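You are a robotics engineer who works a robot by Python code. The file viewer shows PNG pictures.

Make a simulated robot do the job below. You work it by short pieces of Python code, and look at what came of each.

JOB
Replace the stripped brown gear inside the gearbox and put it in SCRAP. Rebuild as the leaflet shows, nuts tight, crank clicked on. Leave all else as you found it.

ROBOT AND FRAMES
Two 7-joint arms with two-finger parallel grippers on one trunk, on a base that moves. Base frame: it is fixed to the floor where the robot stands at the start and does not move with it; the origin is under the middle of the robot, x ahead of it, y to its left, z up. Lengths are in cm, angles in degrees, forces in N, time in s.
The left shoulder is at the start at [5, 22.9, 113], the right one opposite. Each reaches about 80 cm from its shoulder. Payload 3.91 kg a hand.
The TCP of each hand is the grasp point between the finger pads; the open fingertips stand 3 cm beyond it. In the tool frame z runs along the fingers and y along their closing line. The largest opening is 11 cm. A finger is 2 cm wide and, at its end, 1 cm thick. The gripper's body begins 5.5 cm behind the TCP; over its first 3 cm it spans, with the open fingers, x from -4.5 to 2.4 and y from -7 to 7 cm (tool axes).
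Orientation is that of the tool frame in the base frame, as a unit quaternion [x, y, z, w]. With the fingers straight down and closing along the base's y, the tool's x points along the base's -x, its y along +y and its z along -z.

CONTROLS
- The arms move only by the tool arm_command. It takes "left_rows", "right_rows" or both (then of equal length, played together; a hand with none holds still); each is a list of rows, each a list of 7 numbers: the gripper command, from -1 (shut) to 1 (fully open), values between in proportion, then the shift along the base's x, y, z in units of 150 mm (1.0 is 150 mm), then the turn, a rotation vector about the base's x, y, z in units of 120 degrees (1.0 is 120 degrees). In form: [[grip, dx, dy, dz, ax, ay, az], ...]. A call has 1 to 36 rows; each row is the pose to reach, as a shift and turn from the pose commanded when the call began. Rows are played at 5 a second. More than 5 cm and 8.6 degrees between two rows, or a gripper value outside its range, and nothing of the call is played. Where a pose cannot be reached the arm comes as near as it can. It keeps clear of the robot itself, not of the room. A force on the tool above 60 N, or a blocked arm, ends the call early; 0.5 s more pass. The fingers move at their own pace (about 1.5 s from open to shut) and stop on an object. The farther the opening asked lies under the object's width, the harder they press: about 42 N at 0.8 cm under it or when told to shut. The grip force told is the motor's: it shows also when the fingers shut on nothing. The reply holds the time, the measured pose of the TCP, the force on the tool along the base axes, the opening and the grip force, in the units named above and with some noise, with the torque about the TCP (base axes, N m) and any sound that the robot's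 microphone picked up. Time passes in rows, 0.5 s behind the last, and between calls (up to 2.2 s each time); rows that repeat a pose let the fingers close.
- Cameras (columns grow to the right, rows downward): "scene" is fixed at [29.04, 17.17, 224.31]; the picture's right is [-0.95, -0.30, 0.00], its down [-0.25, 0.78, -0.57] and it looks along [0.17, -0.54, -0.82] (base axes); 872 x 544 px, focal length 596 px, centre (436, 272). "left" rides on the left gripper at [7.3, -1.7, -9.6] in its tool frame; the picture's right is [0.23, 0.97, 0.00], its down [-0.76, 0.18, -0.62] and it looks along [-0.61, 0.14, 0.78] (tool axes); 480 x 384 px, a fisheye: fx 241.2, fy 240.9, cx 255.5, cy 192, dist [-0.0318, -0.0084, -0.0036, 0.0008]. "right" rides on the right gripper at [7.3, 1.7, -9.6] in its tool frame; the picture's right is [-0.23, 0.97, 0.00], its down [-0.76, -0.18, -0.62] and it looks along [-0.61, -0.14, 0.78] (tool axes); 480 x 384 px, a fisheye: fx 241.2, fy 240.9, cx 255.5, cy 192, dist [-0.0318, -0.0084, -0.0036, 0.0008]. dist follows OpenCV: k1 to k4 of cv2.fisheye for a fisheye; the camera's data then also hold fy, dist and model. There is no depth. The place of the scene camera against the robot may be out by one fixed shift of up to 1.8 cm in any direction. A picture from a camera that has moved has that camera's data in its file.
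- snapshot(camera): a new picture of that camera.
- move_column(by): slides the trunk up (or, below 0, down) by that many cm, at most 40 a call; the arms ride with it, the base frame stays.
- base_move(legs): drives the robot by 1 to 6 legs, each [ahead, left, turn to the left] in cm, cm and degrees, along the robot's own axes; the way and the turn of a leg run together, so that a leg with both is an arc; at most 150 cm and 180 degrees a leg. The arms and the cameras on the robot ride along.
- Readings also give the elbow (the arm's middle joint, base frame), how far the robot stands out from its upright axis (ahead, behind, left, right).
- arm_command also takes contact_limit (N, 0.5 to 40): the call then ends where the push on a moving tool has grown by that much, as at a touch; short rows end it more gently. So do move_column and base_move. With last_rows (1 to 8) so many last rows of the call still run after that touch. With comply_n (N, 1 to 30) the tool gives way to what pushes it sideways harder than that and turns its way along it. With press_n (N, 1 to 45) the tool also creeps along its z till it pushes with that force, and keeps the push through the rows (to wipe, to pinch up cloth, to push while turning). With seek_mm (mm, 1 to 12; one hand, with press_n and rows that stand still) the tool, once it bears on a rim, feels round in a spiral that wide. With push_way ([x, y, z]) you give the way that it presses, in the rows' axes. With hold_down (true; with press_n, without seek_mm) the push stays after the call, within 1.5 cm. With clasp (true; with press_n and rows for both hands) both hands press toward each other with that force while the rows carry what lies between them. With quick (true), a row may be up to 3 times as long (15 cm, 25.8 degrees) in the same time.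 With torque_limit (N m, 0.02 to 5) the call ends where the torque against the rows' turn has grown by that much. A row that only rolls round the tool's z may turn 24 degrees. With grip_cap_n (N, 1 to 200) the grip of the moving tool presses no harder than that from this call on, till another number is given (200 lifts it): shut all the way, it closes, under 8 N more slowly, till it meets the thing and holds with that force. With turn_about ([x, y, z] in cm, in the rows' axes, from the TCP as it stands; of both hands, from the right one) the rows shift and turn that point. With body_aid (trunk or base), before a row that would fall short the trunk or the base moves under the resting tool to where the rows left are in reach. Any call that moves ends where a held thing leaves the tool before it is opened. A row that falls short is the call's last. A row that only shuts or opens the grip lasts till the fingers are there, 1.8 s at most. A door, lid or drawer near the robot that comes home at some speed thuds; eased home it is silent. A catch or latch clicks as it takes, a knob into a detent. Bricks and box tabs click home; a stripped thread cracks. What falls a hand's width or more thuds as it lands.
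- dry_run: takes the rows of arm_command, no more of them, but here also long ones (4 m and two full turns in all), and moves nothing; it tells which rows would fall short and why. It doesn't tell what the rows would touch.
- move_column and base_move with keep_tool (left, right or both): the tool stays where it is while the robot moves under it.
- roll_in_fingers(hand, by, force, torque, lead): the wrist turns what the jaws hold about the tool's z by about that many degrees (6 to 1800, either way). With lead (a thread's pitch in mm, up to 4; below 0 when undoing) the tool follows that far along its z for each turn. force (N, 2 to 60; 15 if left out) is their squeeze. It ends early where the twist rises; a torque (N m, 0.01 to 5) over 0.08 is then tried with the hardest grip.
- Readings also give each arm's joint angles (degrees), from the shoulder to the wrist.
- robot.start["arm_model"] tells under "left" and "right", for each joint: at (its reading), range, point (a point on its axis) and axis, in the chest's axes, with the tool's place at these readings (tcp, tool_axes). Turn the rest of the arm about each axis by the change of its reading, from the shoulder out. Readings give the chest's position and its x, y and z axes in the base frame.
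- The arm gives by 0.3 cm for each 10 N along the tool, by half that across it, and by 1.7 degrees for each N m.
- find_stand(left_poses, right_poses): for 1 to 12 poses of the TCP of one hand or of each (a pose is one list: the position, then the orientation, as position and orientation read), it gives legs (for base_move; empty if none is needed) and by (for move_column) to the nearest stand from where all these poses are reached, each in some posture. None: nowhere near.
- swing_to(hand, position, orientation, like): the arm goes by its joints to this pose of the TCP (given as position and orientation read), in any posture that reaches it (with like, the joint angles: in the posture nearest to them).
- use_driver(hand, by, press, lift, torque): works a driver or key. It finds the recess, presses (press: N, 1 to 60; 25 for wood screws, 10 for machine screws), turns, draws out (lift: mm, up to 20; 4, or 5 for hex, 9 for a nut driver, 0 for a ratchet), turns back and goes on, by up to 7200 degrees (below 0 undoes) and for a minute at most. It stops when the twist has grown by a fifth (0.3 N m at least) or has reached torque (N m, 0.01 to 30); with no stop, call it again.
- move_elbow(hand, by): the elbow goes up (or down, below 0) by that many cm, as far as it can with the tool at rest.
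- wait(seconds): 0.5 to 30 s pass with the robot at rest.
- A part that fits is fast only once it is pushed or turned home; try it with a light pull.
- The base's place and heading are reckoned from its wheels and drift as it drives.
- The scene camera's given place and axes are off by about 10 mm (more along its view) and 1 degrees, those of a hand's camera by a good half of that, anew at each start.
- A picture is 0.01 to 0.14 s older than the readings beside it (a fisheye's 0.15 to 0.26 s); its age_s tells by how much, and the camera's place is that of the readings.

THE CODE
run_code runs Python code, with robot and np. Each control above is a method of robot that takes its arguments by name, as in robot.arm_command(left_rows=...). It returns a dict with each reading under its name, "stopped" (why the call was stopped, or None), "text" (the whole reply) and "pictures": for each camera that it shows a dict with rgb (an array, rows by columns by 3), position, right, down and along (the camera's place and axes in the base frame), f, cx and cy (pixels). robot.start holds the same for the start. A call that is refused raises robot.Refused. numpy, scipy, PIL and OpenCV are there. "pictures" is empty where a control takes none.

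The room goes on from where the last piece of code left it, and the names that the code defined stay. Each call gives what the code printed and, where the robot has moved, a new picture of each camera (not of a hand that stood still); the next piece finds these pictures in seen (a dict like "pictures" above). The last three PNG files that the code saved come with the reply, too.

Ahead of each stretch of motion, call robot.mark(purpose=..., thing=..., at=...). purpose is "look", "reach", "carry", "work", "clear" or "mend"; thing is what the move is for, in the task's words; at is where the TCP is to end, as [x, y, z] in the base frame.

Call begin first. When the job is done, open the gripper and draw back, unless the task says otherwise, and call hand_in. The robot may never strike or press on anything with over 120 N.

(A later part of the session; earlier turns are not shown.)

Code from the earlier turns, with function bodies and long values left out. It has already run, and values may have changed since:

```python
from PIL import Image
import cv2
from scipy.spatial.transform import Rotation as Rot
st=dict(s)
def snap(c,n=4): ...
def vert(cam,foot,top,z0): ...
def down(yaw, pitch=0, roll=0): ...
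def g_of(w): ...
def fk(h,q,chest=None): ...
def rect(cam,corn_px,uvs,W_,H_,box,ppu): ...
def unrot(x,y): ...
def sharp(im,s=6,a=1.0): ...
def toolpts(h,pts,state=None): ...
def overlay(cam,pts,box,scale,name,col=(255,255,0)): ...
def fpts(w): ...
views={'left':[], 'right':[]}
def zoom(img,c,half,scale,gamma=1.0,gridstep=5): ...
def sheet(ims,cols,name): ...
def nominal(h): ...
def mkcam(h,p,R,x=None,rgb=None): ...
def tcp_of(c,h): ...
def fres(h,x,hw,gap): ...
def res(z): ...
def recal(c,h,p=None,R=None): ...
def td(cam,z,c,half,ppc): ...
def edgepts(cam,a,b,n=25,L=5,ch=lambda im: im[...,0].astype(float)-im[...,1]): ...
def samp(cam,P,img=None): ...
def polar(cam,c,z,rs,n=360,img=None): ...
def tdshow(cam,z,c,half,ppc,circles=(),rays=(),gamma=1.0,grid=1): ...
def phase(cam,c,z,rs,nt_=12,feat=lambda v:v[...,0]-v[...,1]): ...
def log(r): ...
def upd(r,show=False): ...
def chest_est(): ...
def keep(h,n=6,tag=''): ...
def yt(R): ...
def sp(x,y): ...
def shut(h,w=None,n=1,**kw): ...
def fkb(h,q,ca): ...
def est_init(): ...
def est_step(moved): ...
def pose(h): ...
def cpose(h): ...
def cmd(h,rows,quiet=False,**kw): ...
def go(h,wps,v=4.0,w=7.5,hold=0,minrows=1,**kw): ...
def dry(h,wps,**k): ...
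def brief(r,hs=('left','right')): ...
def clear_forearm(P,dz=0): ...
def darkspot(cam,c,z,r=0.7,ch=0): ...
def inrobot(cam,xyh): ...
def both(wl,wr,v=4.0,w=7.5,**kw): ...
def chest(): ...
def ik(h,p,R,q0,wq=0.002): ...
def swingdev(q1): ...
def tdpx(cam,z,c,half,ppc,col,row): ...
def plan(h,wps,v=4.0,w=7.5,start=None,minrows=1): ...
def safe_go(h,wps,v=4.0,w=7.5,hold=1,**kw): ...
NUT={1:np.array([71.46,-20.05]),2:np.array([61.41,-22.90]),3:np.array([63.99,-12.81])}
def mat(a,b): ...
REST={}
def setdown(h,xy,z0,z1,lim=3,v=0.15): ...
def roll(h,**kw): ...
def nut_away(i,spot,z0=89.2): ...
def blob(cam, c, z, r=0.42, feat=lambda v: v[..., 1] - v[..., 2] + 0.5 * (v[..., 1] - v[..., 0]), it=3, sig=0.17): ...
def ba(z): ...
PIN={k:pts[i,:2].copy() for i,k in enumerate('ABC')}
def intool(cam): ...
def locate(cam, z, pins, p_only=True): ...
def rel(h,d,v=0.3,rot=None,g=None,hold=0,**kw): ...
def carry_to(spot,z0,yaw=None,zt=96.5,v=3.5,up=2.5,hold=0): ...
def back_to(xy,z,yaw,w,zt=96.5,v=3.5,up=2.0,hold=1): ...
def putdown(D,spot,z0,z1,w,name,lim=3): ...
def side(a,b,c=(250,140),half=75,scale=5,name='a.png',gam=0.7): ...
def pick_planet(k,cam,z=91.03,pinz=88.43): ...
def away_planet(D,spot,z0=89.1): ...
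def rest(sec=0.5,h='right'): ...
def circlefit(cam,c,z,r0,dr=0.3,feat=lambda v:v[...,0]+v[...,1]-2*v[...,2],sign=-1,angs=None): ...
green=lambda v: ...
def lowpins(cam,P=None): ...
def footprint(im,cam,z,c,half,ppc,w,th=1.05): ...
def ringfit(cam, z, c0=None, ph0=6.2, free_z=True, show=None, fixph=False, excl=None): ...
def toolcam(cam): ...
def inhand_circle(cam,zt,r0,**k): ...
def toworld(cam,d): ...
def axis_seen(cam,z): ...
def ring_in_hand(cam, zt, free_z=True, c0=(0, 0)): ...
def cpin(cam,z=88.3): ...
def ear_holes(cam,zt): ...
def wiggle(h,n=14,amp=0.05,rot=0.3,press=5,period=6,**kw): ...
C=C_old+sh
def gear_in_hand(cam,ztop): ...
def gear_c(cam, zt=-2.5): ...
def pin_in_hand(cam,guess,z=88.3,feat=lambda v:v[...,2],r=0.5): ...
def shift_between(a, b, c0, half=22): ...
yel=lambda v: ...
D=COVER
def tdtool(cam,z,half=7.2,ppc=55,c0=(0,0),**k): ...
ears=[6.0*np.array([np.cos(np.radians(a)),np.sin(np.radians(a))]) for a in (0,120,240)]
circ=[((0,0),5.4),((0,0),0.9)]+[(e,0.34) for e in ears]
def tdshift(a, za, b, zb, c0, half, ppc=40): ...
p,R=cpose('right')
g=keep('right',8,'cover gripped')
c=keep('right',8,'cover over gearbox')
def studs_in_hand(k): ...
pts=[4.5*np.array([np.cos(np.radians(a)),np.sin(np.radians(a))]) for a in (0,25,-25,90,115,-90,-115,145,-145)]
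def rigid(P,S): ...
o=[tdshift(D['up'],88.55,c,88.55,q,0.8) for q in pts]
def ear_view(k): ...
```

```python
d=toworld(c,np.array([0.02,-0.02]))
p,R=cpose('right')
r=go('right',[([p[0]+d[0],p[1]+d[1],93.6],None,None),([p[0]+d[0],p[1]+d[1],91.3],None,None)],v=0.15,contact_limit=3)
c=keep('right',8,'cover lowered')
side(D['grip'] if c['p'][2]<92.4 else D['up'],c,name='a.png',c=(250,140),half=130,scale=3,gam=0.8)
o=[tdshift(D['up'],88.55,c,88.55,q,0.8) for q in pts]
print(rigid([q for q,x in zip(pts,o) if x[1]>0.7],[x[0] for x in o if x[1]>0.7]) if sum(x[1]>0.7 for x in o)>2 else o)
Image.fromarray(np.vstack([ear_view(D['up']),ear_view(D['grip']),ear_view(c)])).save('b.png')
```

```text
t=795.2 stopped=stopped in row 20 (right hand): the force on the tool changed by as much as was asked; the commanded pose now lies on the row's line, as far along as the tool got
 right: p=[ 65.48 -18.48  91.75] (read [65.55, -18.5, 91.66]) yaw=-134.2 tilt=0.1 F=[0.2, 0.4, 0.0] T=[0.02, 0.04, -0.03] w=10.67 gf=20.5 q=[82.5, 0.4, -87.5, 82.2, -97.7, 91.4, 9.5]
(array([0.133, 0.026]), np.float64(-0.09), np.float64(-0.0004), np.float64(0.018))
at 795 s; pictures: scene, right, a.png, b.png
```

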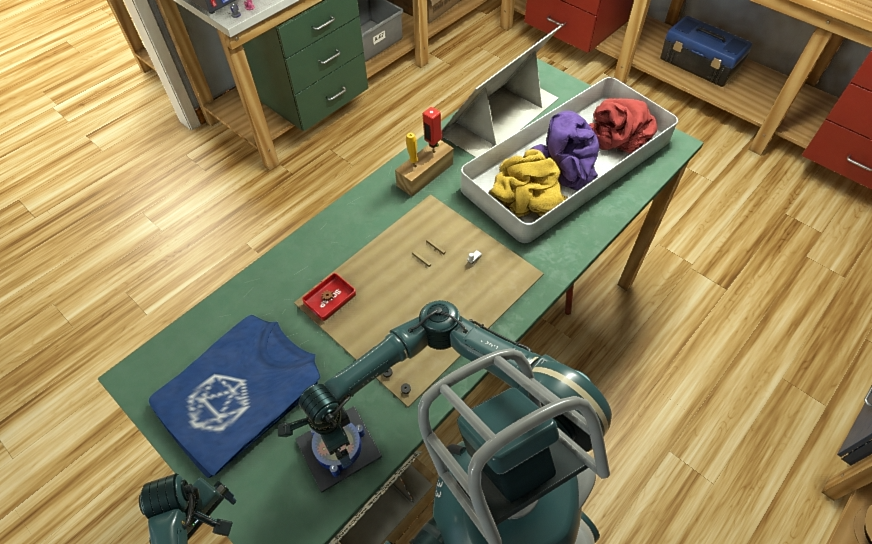

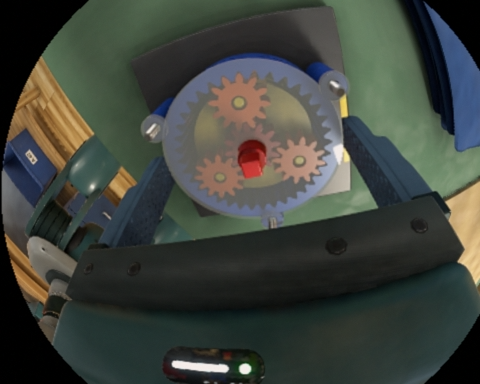

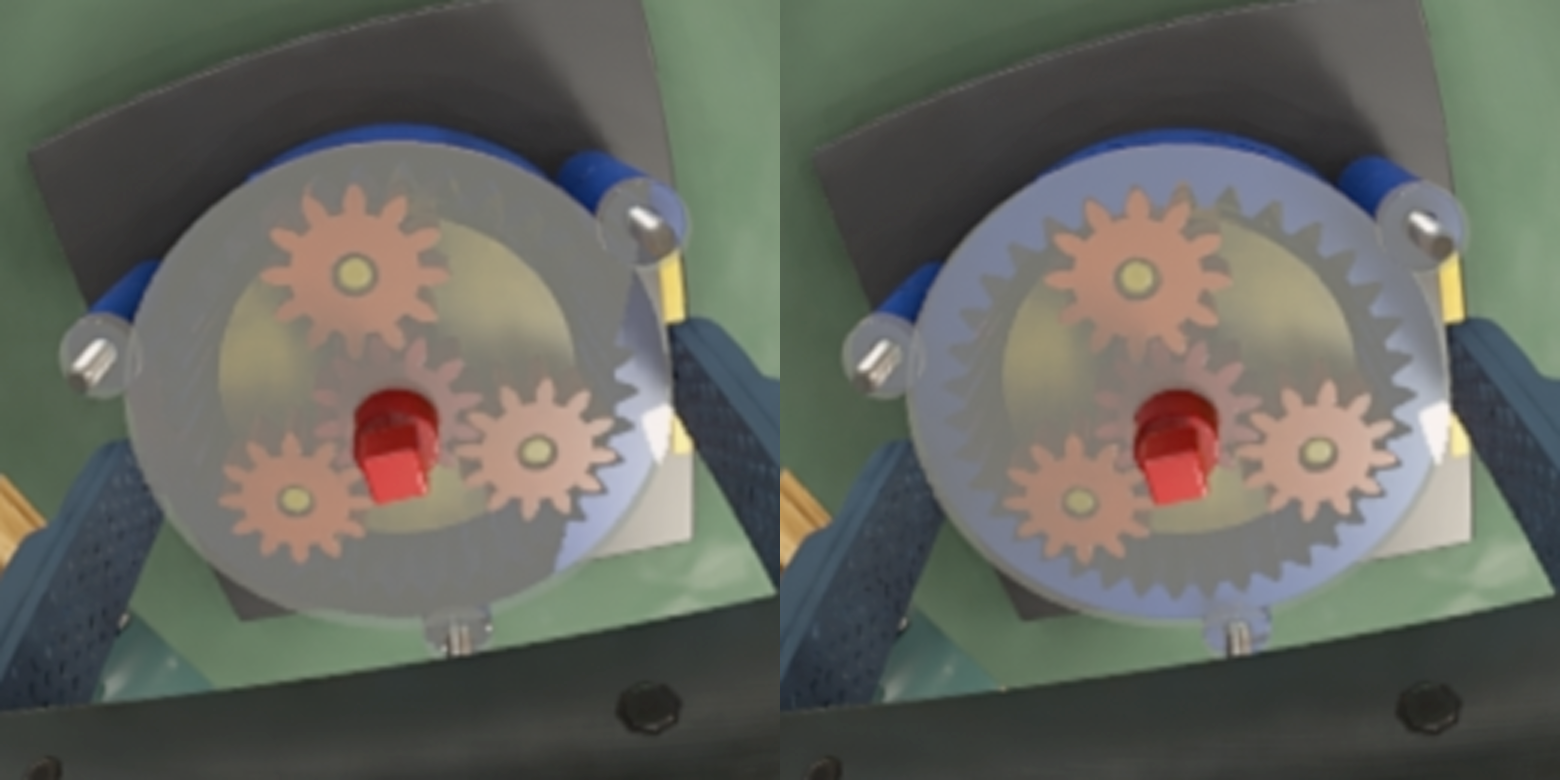

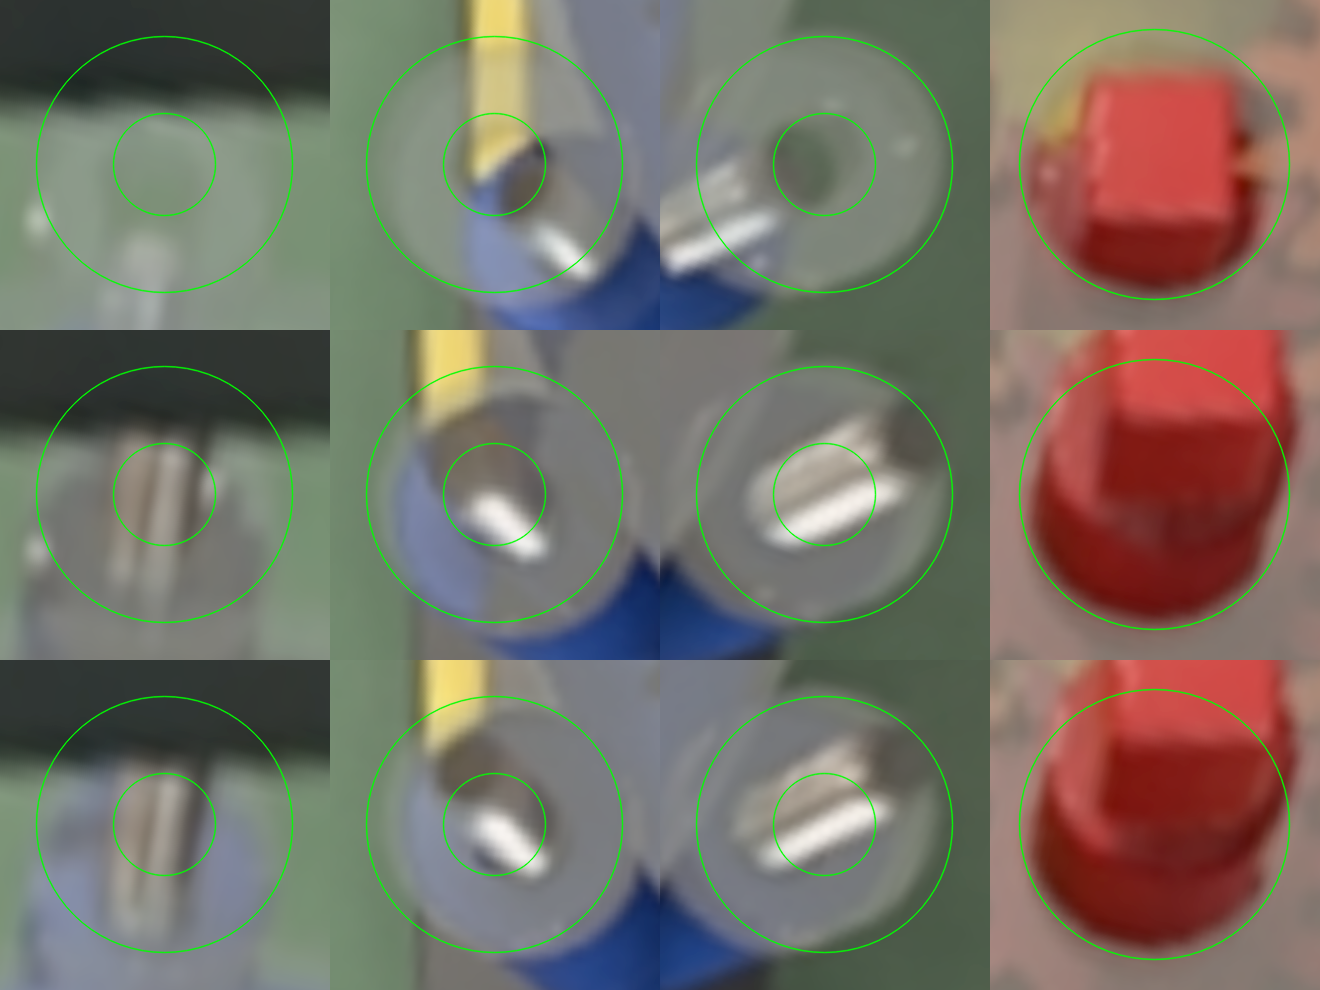

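```python
p,R=pose('right')
robot.mark(purpose='clear',thing='clear cover',at=[*p[:2],p[2]+1.5])
r=go('right',[(p,None,1.0)],v=0.1,hold=2)
r=rel('right',np.array([0,0,1.5]),v=0.4,contact_limit=6,hold=2)
c=keep('right',8,'cover released'); D['seated']=c
Image.fromarray(tdshow(c,88.95,C,7.5,60,circles=[(p,0.3) for p in NUT.values()]+[(C,5.4)],gamma=0.8)).save('a.png')
print({k:(v if not isinstance(v,dict) else list(v)) for k,v in REST.items()})
print([ (i,v['tag']) for i,v in enumerate(views['right'])])
```

```text
t=796.0 stopped=None
 right: p=[ 65.48 -18.48  91.75] (read [65.55, -18.5, 91.65]) yaw=-134.3 tilt=0.1 F=[0.6, -0.9, -0.4] T=[0.03, -0.03, -0.01] w=11.01 gf=0.1 q=[82.5, 0.4, -87.5, 82.2, -97.7, 91.4, 9.6]
  * right_mean force: [0.33, 0.15, -0.04]
  est-cmd [-0.  0. -0.]
t=797.8 stopped=None
 right: p=[ 65.49 -18.47  93.27] (read [65.46, -18.53, 93.33]) yaw=-134.3 tilt=0.0 F=[-1.0, 0.3, 0.2] T=[0.02, 0.01, 0.01] w=11.01 gf=0.1 q=[83.9, 0.4, -86.4, 82.5, -96.5, 92.7, 9.8]
  * right_mean force: [-0.16, 0.1, 0.26]
  est-cmd [0.   0.   0.03]
{'nut2': ['p', 'yaw', 'xy', 'cam'], 'nut1': ['p', 'yaw', 'xy', 'cam'], 'nut3': ['p', 'yaw', 'xy', 'cam']}
[(0, 'arrive'), (1, 'stand'), (2, 'over box'), (3, 'over box'), (4, 'over crank'), (5, 'crank pre'), (6, 'crank gripped'), (7, 'crank pulled'), (8, 'near peg'), (9, 'crank over rest'), (10, 'crank down'), (11, 'crank released'), (12, 'over N2'), (13, 'N2 pre'), (14, 'N2 after 720'), (15, 'N2 after'), (16, 'nut2 down'), (17, 'nut2 released'), (18, 'over N1'), (19, 'N1 after'), (20, 'N1 after'), (21, 'nut released'), (22, 'over loose N2'), (23, 'N2 off'), (24, 'nut released'), (25, 'over N3'), (26, 'N3 after'), (27, 'nut released'), (28, 'over cover'), (29, 'cover pre'), (30, 'cover gripped'), (31, 'cover lifted'), (32, 'cover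 down'), (33, 'cover released'), (34, 'over sun'), (35, 'sun gripped'), (36, 'sun lifted'), (37, 'sun gear down'), (38, 'sun gear released'), (39, 'over ring 2'), (40, 'ring2 pre'), (41, 'ring2 gripped'), (42, 'ring2 lifted'), (43, 'upper ring down'), (44, 'upper ring released'), (45, 'over A'), (46, 'planet gripped'), (47, 'planet lifted'), (48, 'planet gear down'), (49, 'planet gear released'), (50, 'over B'), (51, 'over B again'), (52, 'planet gripped'), (53, 'planet lifted'), (54, 'planet gear down'), (55, 'planet gear released'), (56, 'over C'), (57, 'planet gripped'), (58, 'planet lifted'), (59, 'planet gear down'), (60, 'planet gear released'), (61, 'over carrier'), (62, 'carrier gripped'), (63, 'carrier lifted'), (64, 'yellow carrier down'), (65, 'yellow carrier released'), (66, 'over lower stage'), (67, 'brown pre'), (68, 'brown gripped'), (69, 'brown lifted'), (70, 'over scrap'), (71, 'scrap done'), (72, 'over carrier rest'), (73, 'carrier regrip pre'), (74, 'carrier over pin'), (75, 'carrier aligned'), (76, 'carrier in'), (77, 'carrier released'), (78, 'ring2 regrip above'), (79, 'ring2 over studs'), (80, 'ring2 in'), (81, 'ring2 realigned'), (82, 'ring2 in'), (83, 'ring2 wiggled'), (84, 'ring seated, before release'), (85, 'ring released'), (86, 'planet A before grip'), (87, 'planet A gripped'), (88, 'planet A over pin'), (89, 'planet A lowered'), (90, 'planet A wiggled'), (91, 'planet A released'), (92, 'planet B before grip'), (93, 'planet B gripped'), (94, 'planet B over pin'), (95, 'planet B lowered'), (96, 'planet B released'), (97, 'planet C before grip'), (98, 'planet C gripped'), (99, 'planet C over pin'), (100, 'planet C lowered'), (101, 'planet C released'), (102, 'sun before grip'), (103, 'sun gripped'), (104, 'sun over pin'), (105, 'sun lowered'),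 (106, 'sun wiggled'), (107, 'sun released'), (108, 'cover before grip'), (109, 'cover gripped'), (110, 'cover over gearbox'), (111, 'cover lowered'), (112, 'cover released')]
at 798 s; pictures: scene, right, a.png
```

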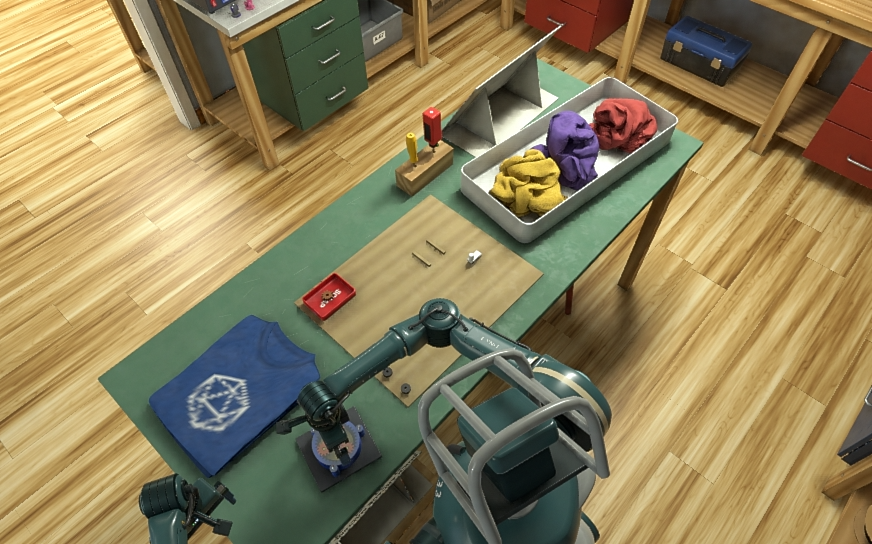

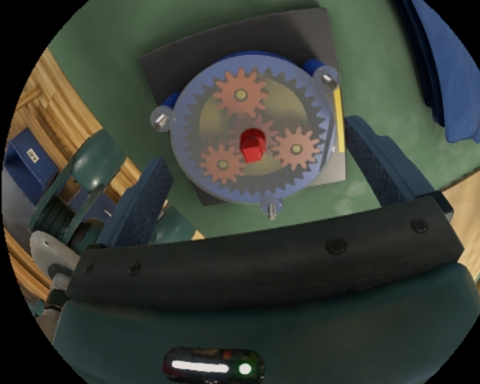

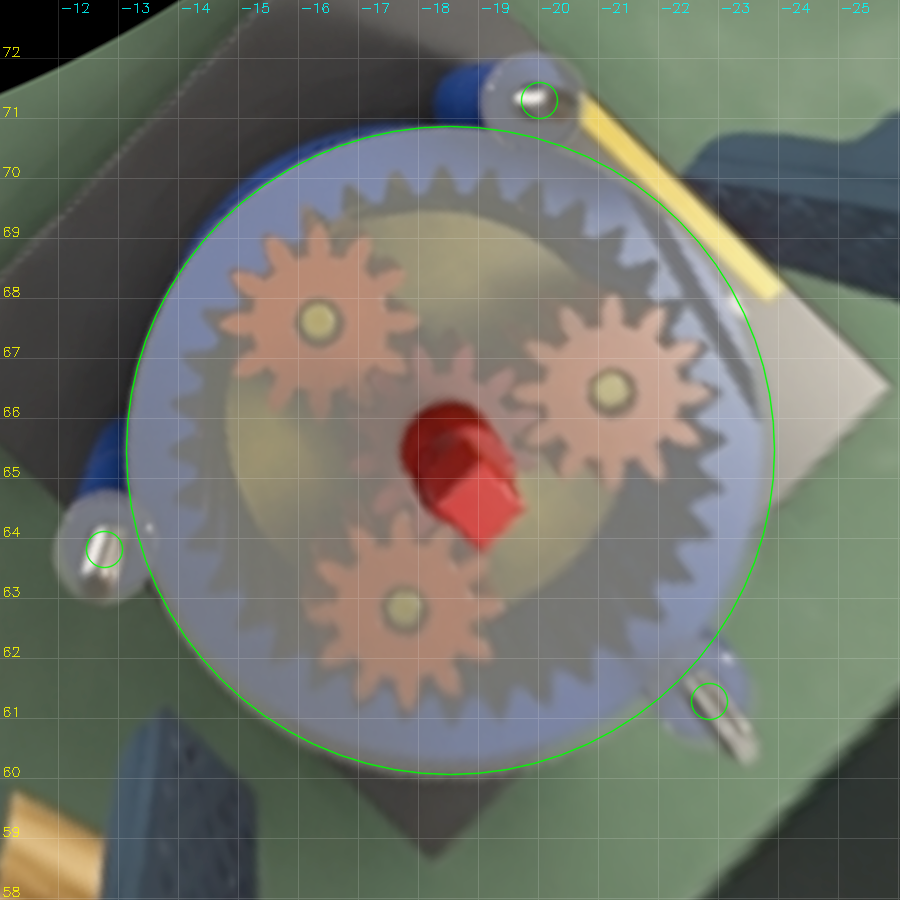

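```python
for k,v in REST.items(): print(k,v['p'],v['yaw'],v['xy'])
for i in range(12,28):
    v=views['right'][i]; print(i,v['tag'],v['tcp'],np.round(yt(Rot.from_quat(v['quat'])),1),v['w'],v['q'])
am=robot.start['arm_model']['right']
print([ (j['range']) for j in (am['joints'] if 'joints' in am else am) if isinstance(j,dict)] if isinstance(am,(list,)) or 'joints' in am else am)
print(st["right joints allow a turn about the tool's z of"])
ims=[zoom(views['right'][i]['rgb'],(250,150),60,3,0.6,0) for i in range(12,28)]
for im,i in zip(ims,range(12,28)): cv2.putText(im,f"{i} {views['right'][i]['tag']}",(4,16),0,0.55,(255,255,0),1)
Image.fromarray(np.vstack([np.hstack(ims[k*4:k*4+4]) for k in range(4)])).save('a.png')
```

```text
nut2 [ 60.037 -39.446  88.166] -60 [ 59.933 -39.408]
nut1 [ 65.62  -42.502  88.28 ] -60 [ 65.572 -42.435]
nut3 [ 54.279 -36.348  87.98 ] -60 [ 54.295 -36.38 ]
12 over N2 [ 61.36 -23.02  94.92] [-150.1    0.3] 4.35 [ 108.1    9.2 -108.4   96.8  -73.1   73.1   26.1]
13 N2 pre [ 61.45 -22.81  92.16] [-150.1    0.3] 3.57 [ 105.3    8.4 -110.5   96.4  -75.9   70.7   26.7]
14 N2 after 720 [ 61.42 -22.9   92.37] [29.7  0.4] 3.74 [  90.3   11.4  -93.4   96.4  -90.2   87.  -150.8]
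15 N2 after [ 61.48 -22.92  93.47] [29.7  0.5] 2.34 [  88.8   11.6  -89.8   96.9  -91.7   90.  -150.6]
16 nut2 down [ 54.18 -36.71  87.53] [-59.8   0.1] 2.31 [ 82.6  39.6 -93.5 113.2 -98.5  84.6 -72.1]
17 nut2 released [ 54.18 -36.71  87.54] [-59.8   0.1] 3.82 [ 82.6  39.7 -93.5 113.2 -98.5  84.7 -72.1]
18 over N1 [ 71.5  -20.15  94.44] [-150.1    0.4] 3.82 [ 89.4  -5.7 -88.3  63.2 -91.1  91.5  12.8]
19 N1 after [ 71.48 -20.04  93.03] [9.9 0.6] 3.76 [  90.    -6.1  -92.4   63.3  -89.3   88.2 -146.7]
20 N1 after [ 71.52 -20.03  93.72] [9.6 0.2] 2.37 [  91.    -5.7  -92.1   63.7  -88.3   88.4 -146.6]
21 nut released [ 65.64 -42.58  88.31] [-59.7   0.2] 3.84 [ 86.3  27.9 -94.9  80.3 -92.1  83.1 -93.7]
22 over loose N2 [ 61.42 -22.79  95.18] [-59.7   0.2] 3.84 [ 92.6  11.5 -90.6  96.6 -87.4  89.7 -61.4]
23 N2 off [ 61.51 -22.83  93.66] [30.5  0.2] 2.32 [  89.8   11.6  -90.5   96.5  -90.2   89.4 -151.9]
24 nut released [ 59.99 -39.58  88.13] [-60.    0.1] 3.75 [ 84.5  34.5 -93.9  97.9 -95.6  83.7 -82.4]
25 over N3 [ 63.99 -12.85  94.45] [-149.9    0.3] 3.75 [ 90.3  -6.8 -90.2  82.  -89.7  90.   32.5]
26 N3 after [ 64.22 -12.75  93.37] [30.1  0.5] 2.35 [  91.    -7.3  -92.9   81.2  -88.4   87.6 -148. ]
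27 nut released [ 54.31 -36.41  87.9 ] [-59.7   0.2] 3.77 [ 87.8  38.8 -99.1 113.1 -95.6  81.1 -71.7]
{'at': [-21.44, 133.86, 28.91, 112.84, -52.01, 75.73, -142.62], 'range': [[-66.0, 170.0], [-23.0, 147.0], [-147.0, 147.0], [2.0, 144.0], [-164.0, 164.0], [-115.0, 115.0], [-172.0, 172.0]], 'point': [[5.0, -16.46, 0.0], [5.0, -22.9, 0.0], [7.36, -29.61, 6.0], [14.74, -44.58, 20.0], [23.33, -40.0, 18.83], [39.04, -28.0, 13.8], [39.03, -27.99, 8.3]], 'axis': [[0.0, -1.0, 0.0], [-0.9308, 0.0, 0.3656], [0.2533, -0.7211, 0.6449], [-0.2191, 0.6065, 0.7643], [0.77, 0.5886, -0.2463], [-0.6071, 0.7946, 0.0007], [-0.0003, 0.0006, -1.0]], 'slides': [False, False, False, False, False, False, False], 'tcp': [39.03, -27.98, -5.2], 'tool_axes': [[-1.0, 0.0, 0.0003], [0.0, 1.0, 0.0006], [-0.0003, 0.0006, -1.0]]}
[170.0, -180.0]
at 798 s; pictures: a.png
```

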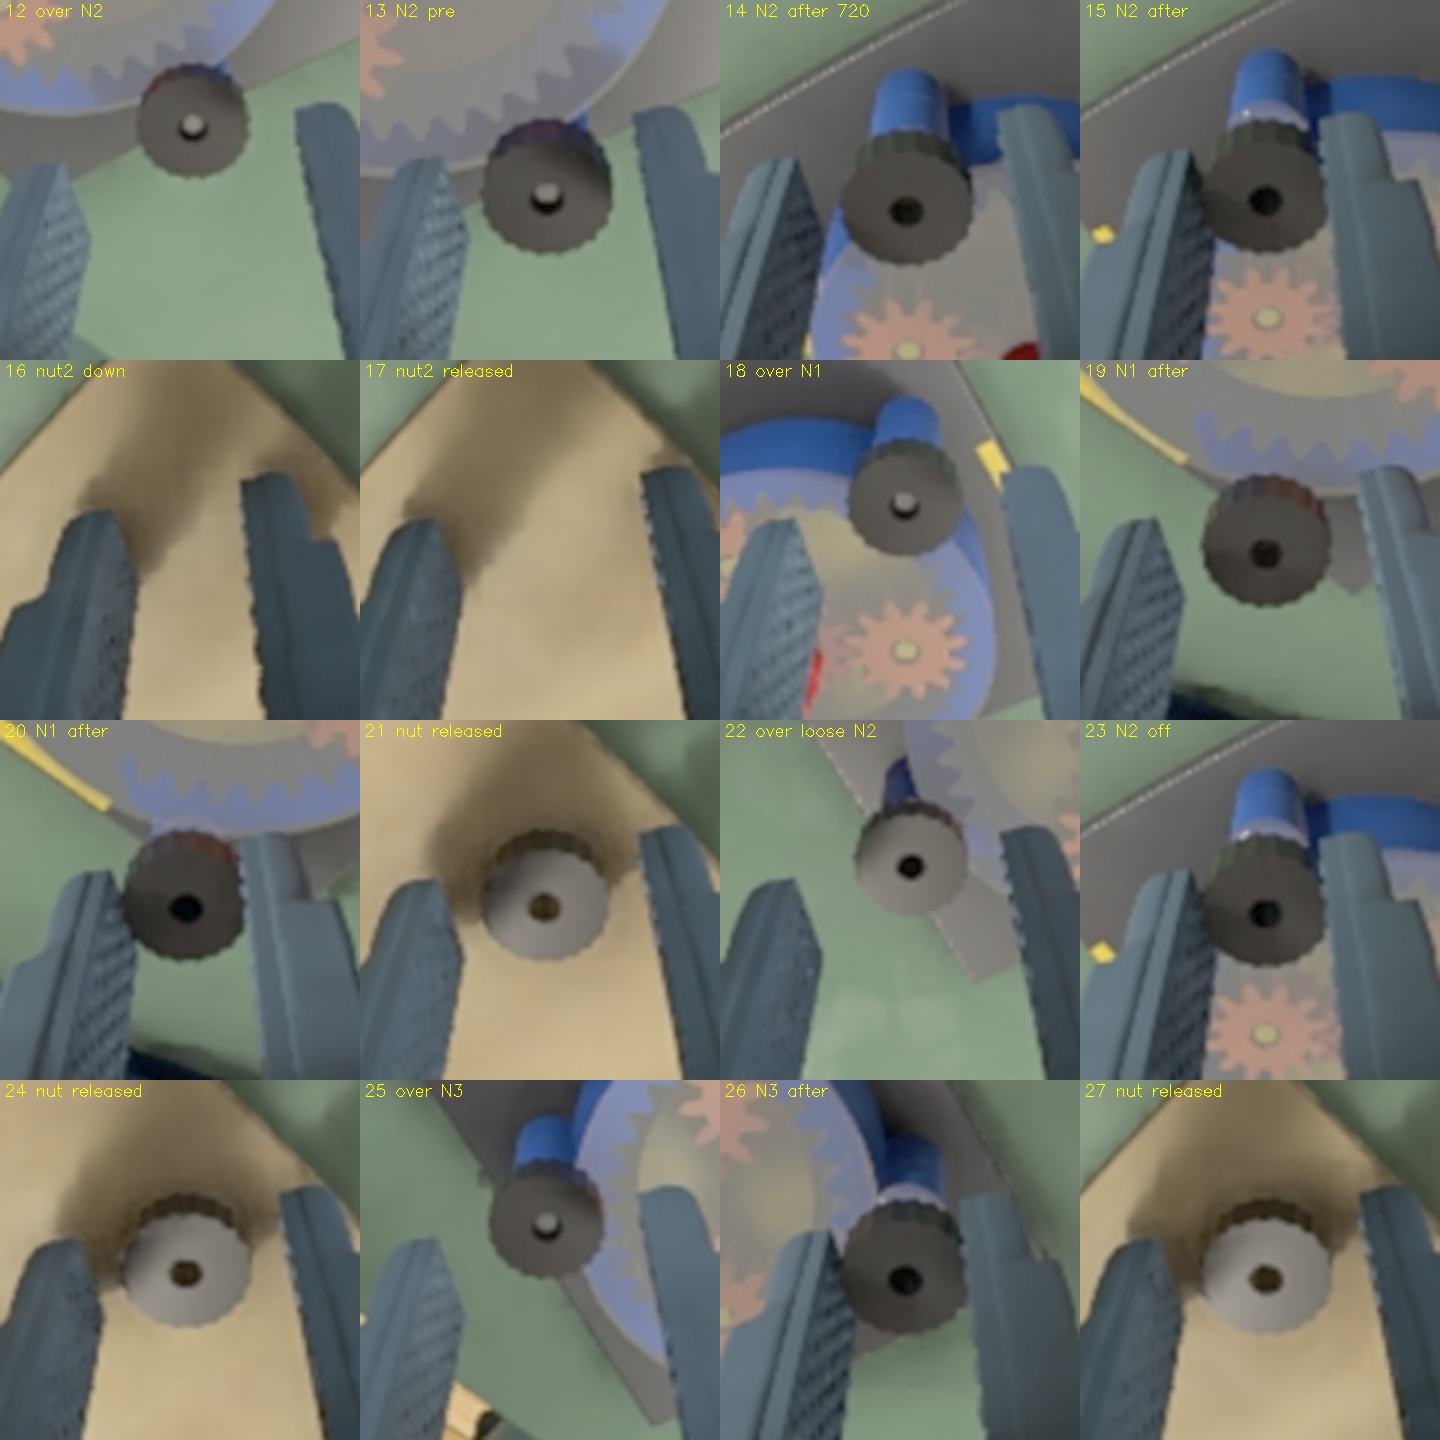

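```python
N=REST['nut1']
robot.mark(purpose='reach',thing='nut',at=[65.6,-42.47,88.0])
r=back_to(np.array([65.6,-42.47]),88.02,-60,3.8,up=1.2,hold=3)
c=keep('right',8,'nut1 before grip')
def nut_in_hand(cam,ztop,show=None):
    tc=toolcam(cam); zt=-(cam['p'][2]-ztop)
    P,r_=darkspot(tc,(0,0),zt,r=0.55,ch=2); P,r_=darkspot(tc,P[:2],zt,r=0.5,ch=2)
    if show: Image.fromarray(tdshow(tc,zt,(0,0),2.2,160,circles=[(P,0.3),(P,1.2),((0,0),0.03)],gamma=0.6,grid=0)).save(show)
    return np.round(P,3),round(r_,3)
print(nut_in_hand(c,85.75,'a.png'))
```

```text
t=801.7 stopped=None
 right: p=[ 65.58 -42.41  88.04] (read [65.61, -42.5, 88.05]) yaw=-60.0 tilt=0.0 F=[-0.8, -0.2, -0.1] T=[-0.01, 0.02, 0.0] w=3.78 gf=0.0 q=[80.0, 27.9, -87.8, 80.1, -98.3, 86.0, -93.9]
  * right_mean force: [0.07, -0.1, -0.46]
  est-cmd [-0.02  0.06  0.02]
(array([ 0.056,  0.01 , -2.29 ]), np.float64(0.302))
at 802 s; pictures: scene, right, a.png
```

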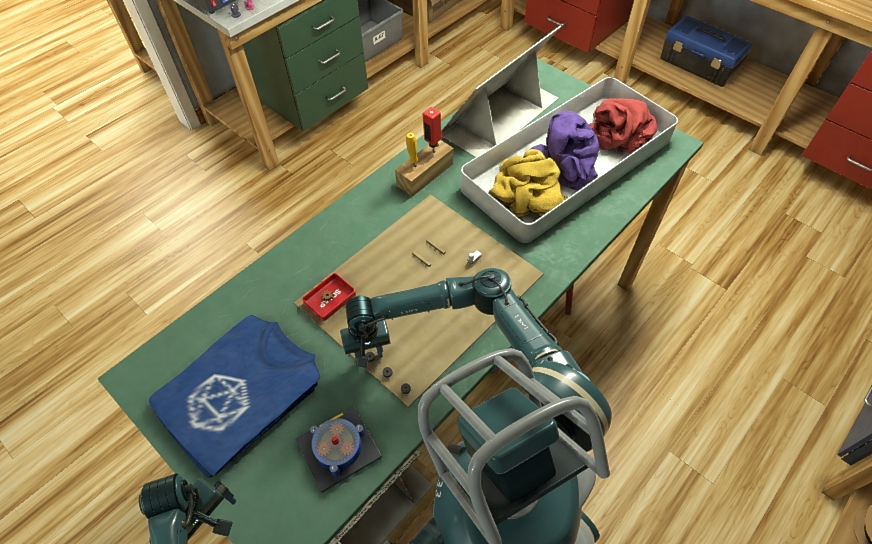

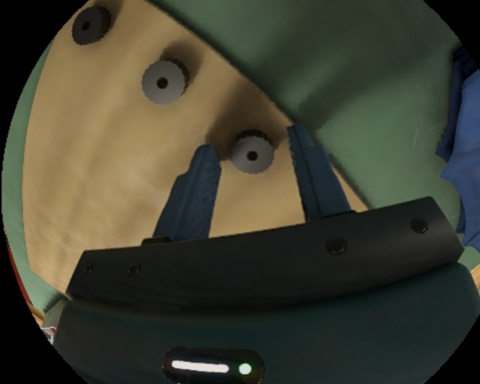

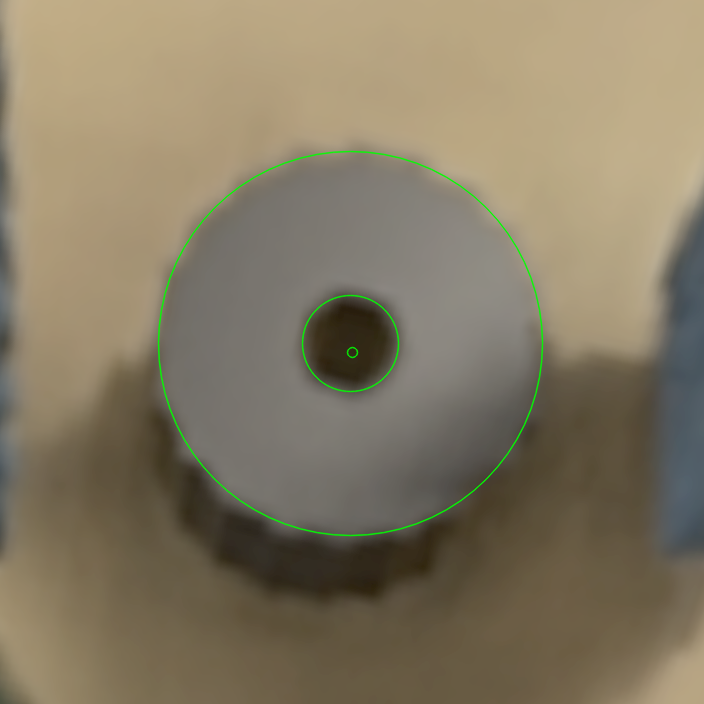

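```python
r=shut('right',None,2,grip_cap_n=20)
g=keep('right',8,'nut1 gripped')
nh=nut_in_hand(g,85.75); print(nh)
assert 2.2<st['right_width']<2.45
robot.mark(purpose='carry',thing='nut',at=[*NUT[1],92.9])
yaw=-14; y_=np.radians(yaw); Rz=np.array([[np.cos(y_),-np.sin(y_)],[np.sin(y_),np.cos(y_)]])
r=carry_to(NUT[1]-Rz@nh[0][:2],93.8,yaw=yaw,zt=97,hold=3)
c=keep('right',8,'nut1 over stud')
Image.fromarray(tdshow(c,88.43,C+[2,0],8,55,circles=[(p,0.3) for p in PIN.values()]+[(p,0.3) for p in NUT.values()],gamma=0.8)).save('a.png')
print(locate(c,88.43,PIN))
ztop=c['p'][2]+nh[0][2]
print(nut_in_hand(c,ztop,'b.png'))
Image.fromarray(zoom(c['rgb'],(250,130),60,7,0.6,0)).save('c.png')
```

```text
t=803.1 stopped=None
 right: p=[ 65.58 -42.41  88.04] (read [65.59, -42.47, 88.04]) yaw=-60.1 tilt=0.0 F=[-0.4, 0.4, 0.0] T=[0.01, 0.02, 0.01] w=2.37 gf=20.7 q=[80.0, 27.9, -87.8, 80.1, -98.3, 86.0, -93.8]
  * right_mean force: [0.12, 0.04, 0.08]
  est-cmd [-0.02  0.06  0.02]
(array([ 0.055,  0.003, -2.29 ]), np.float64(0.306))
t=806.7 stopped=None
 right: p=[ 71.22 -20.02  93.75] (read [71.29, -20.07, 93.78]) yaw=-14.4 tilt=0.2 F=[0.4, 0.1, -1.0] T=[0.03, 0.01, 0.0] w=2.37 gf=20.6 q=[86.3, -5.4, -87.4, 64.2, -94.4, 91.1, -122.4]
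  * right_mean force: [0.16, 0.13, -0.27]
  est-cmd [-0.02 -0.01 -0.05]
[[ 0.051 -0.024 32.5  ]
 [-0.01  -0.009 32.   ]]
(array([ 0.068, -0.028, -2.29 ]), np.float64(0.3))
at 807 s; pictures: scene, right, a.png, b.png, c.png
```

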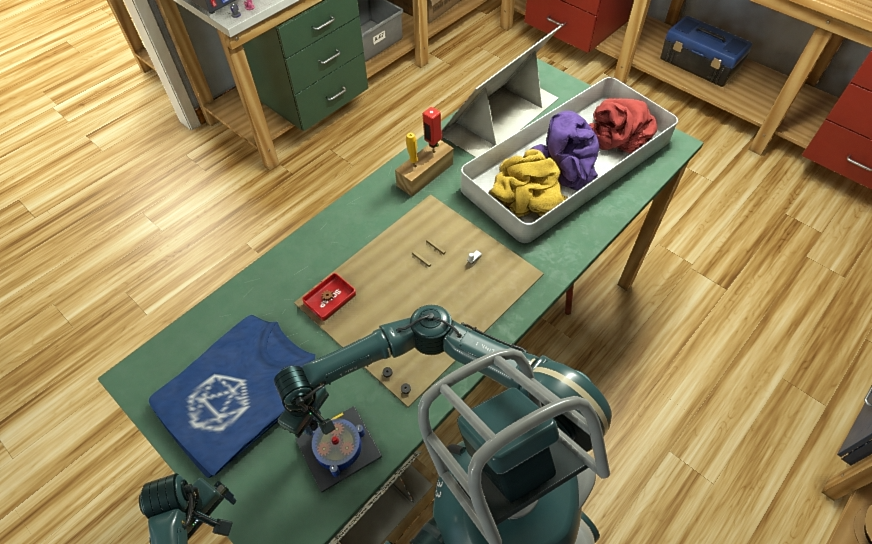

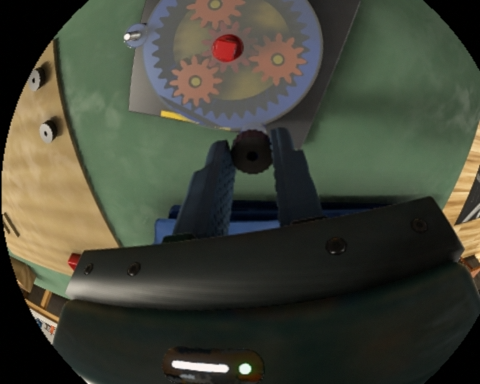

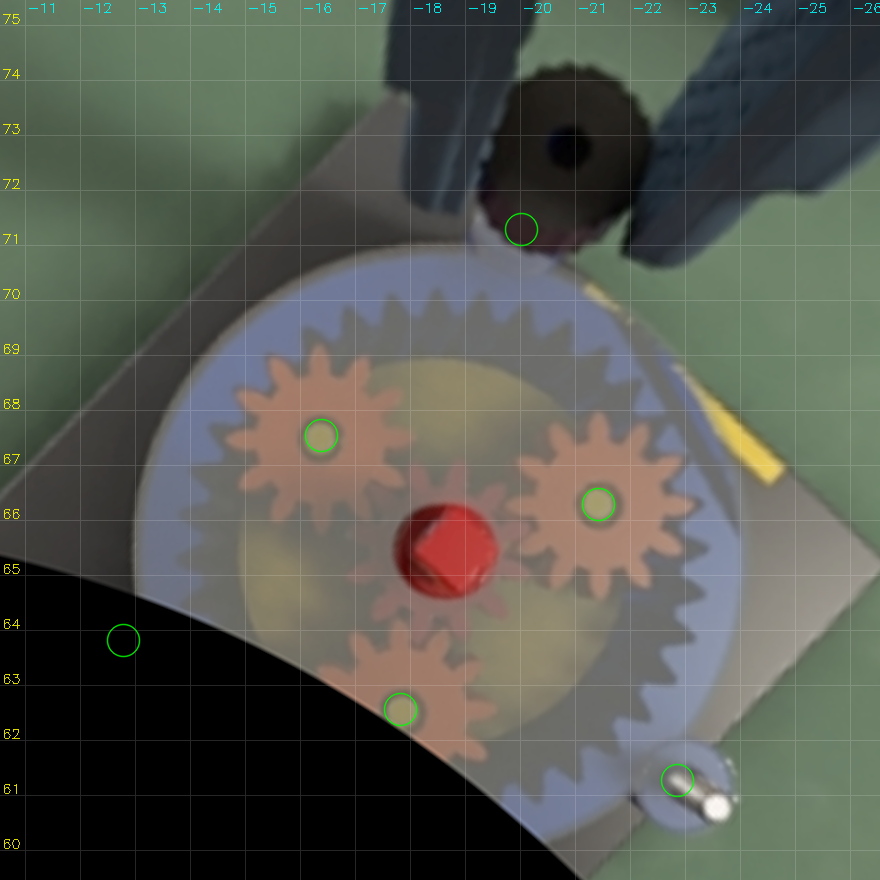

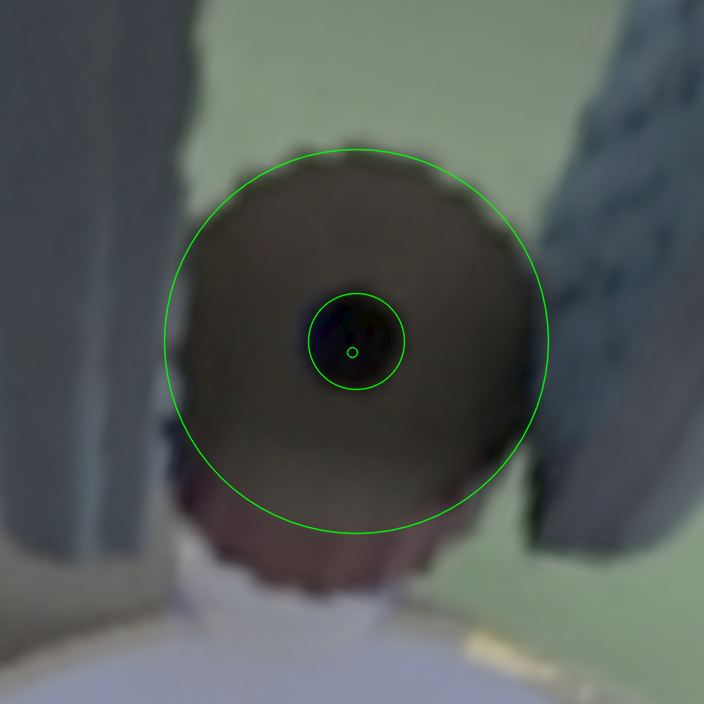

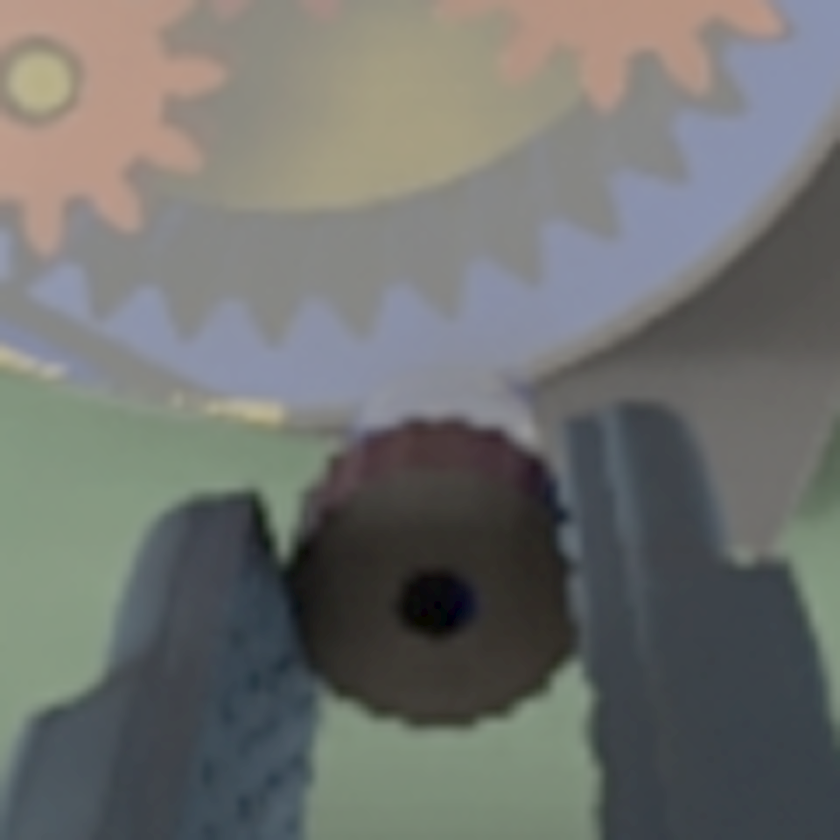

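```python
p,R=cpose('right')
r=go('right',[([p[0],p[1]+0.015,92.55],None,None)],v=0.12,contact_limit=3)
c=keep('right',8,'nut1 on stud')
print(locate(c,88.43,PIN), 'nut top',c['p'][2]+nh[0][2])
print(nut_in_hand(c,c['p'][2]+nh[0][2]))
Image.fromarray(zoom(c['rgb'],(250,130),60,7,0.6,0)).save('a.png')
```

```text
t=808.5 stopped=stopped in row 6 (right hand): the force on the tool changed by as much as was asked; the commanded pose now lies on the row's line, as far along as the tool got
 right: p=[ 71.26 -20.05  93.37] (read [71.21, -20.02, 93.5]) yaw=-14.4 tilt=0.1 F=[-0.2, -0.3, 0.2] T=[-0.01, 0.01, 0.04] w=2.37 gf=20.6 q=[86.0, -5.5, -87.7, 64.0, -94.7, 90.8, -122.4]
[[ 0.014  0.04  33.   ]
 [-0.04   0.065 31.   ]] nut top 91.08316284634826
(array([ 0.069,  0.005, -2.29 ]), np.float64(0.323))
at 808 s; pictures: scene, right, a.png
```

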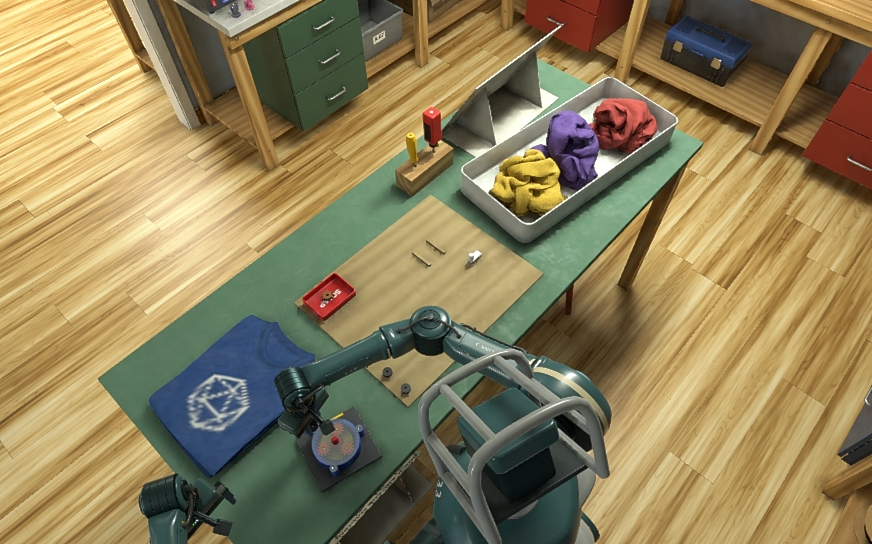

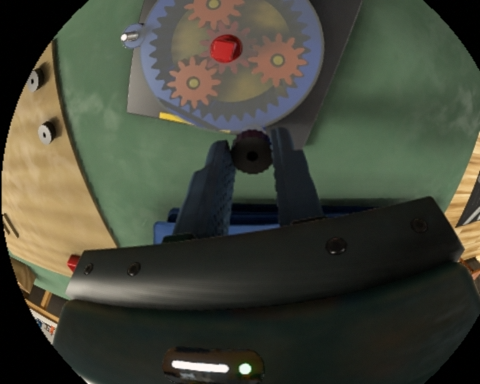

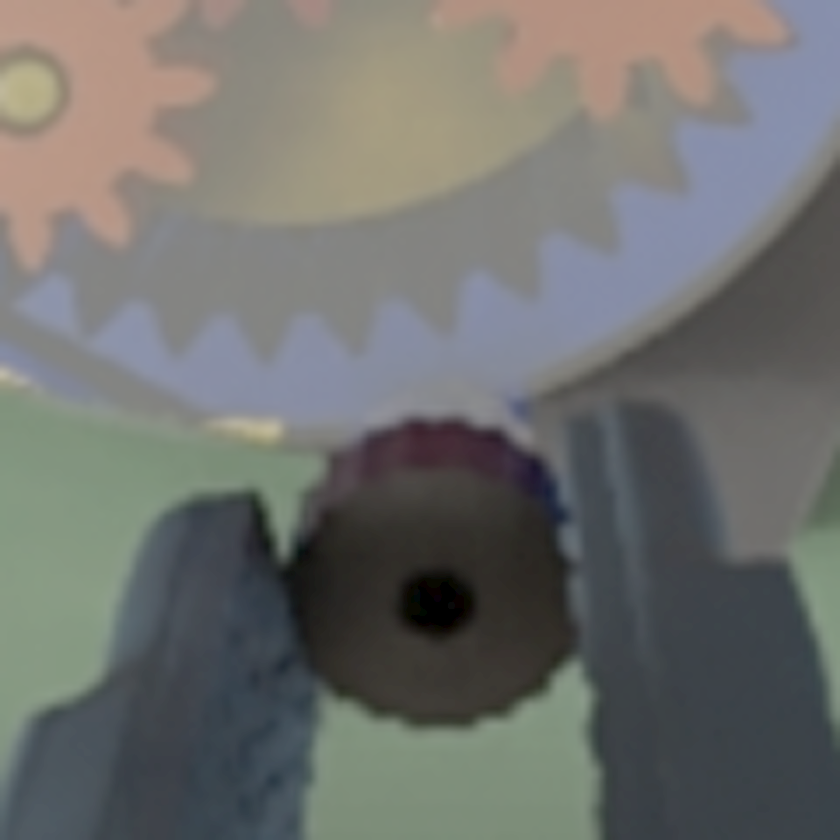

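```python
robot.mark(purpose='work',thing='nut',at=[*NUT[1],92.4])
r=wiggle('right',n=10,amp=0.07,rot=0.0,press=3)
c=keep('right',8,'nut1 wiggled')
print(locate(c,88.43,PIN), 'nut top',c['p'][2]+nh[0][2])
print(nut_in_hand(c,c['p'][2]+nh[0][2]))
Image.fromarray(zoom(c['rgb'],(250,130),60,7,0.6,0)).save('a.png')
```

```text
t=810.6 stopped=None
 right: p=[ 71.25 -19.99  92.92] (read [71.21, -19.94, 93.09]) yaw=-14.4 tilt=0.3 F=[-3.1, -1.2, 2.5] T=[-0.02, 0.04, 0.0] w=2.37 gf=20.5 q=[85.6, -5.6, -88.0, 63.8, -94.8, 90.4, -122.5]
[[-0.023  0.017 33.   ]
 [-0.075  0.033 29.   ]] nut top 90.63174054127377
(array([ 0.077,  0.013, -2.29 ]), np.float64(0.313))
at 811 s; pictures: scene, right, a.png
```

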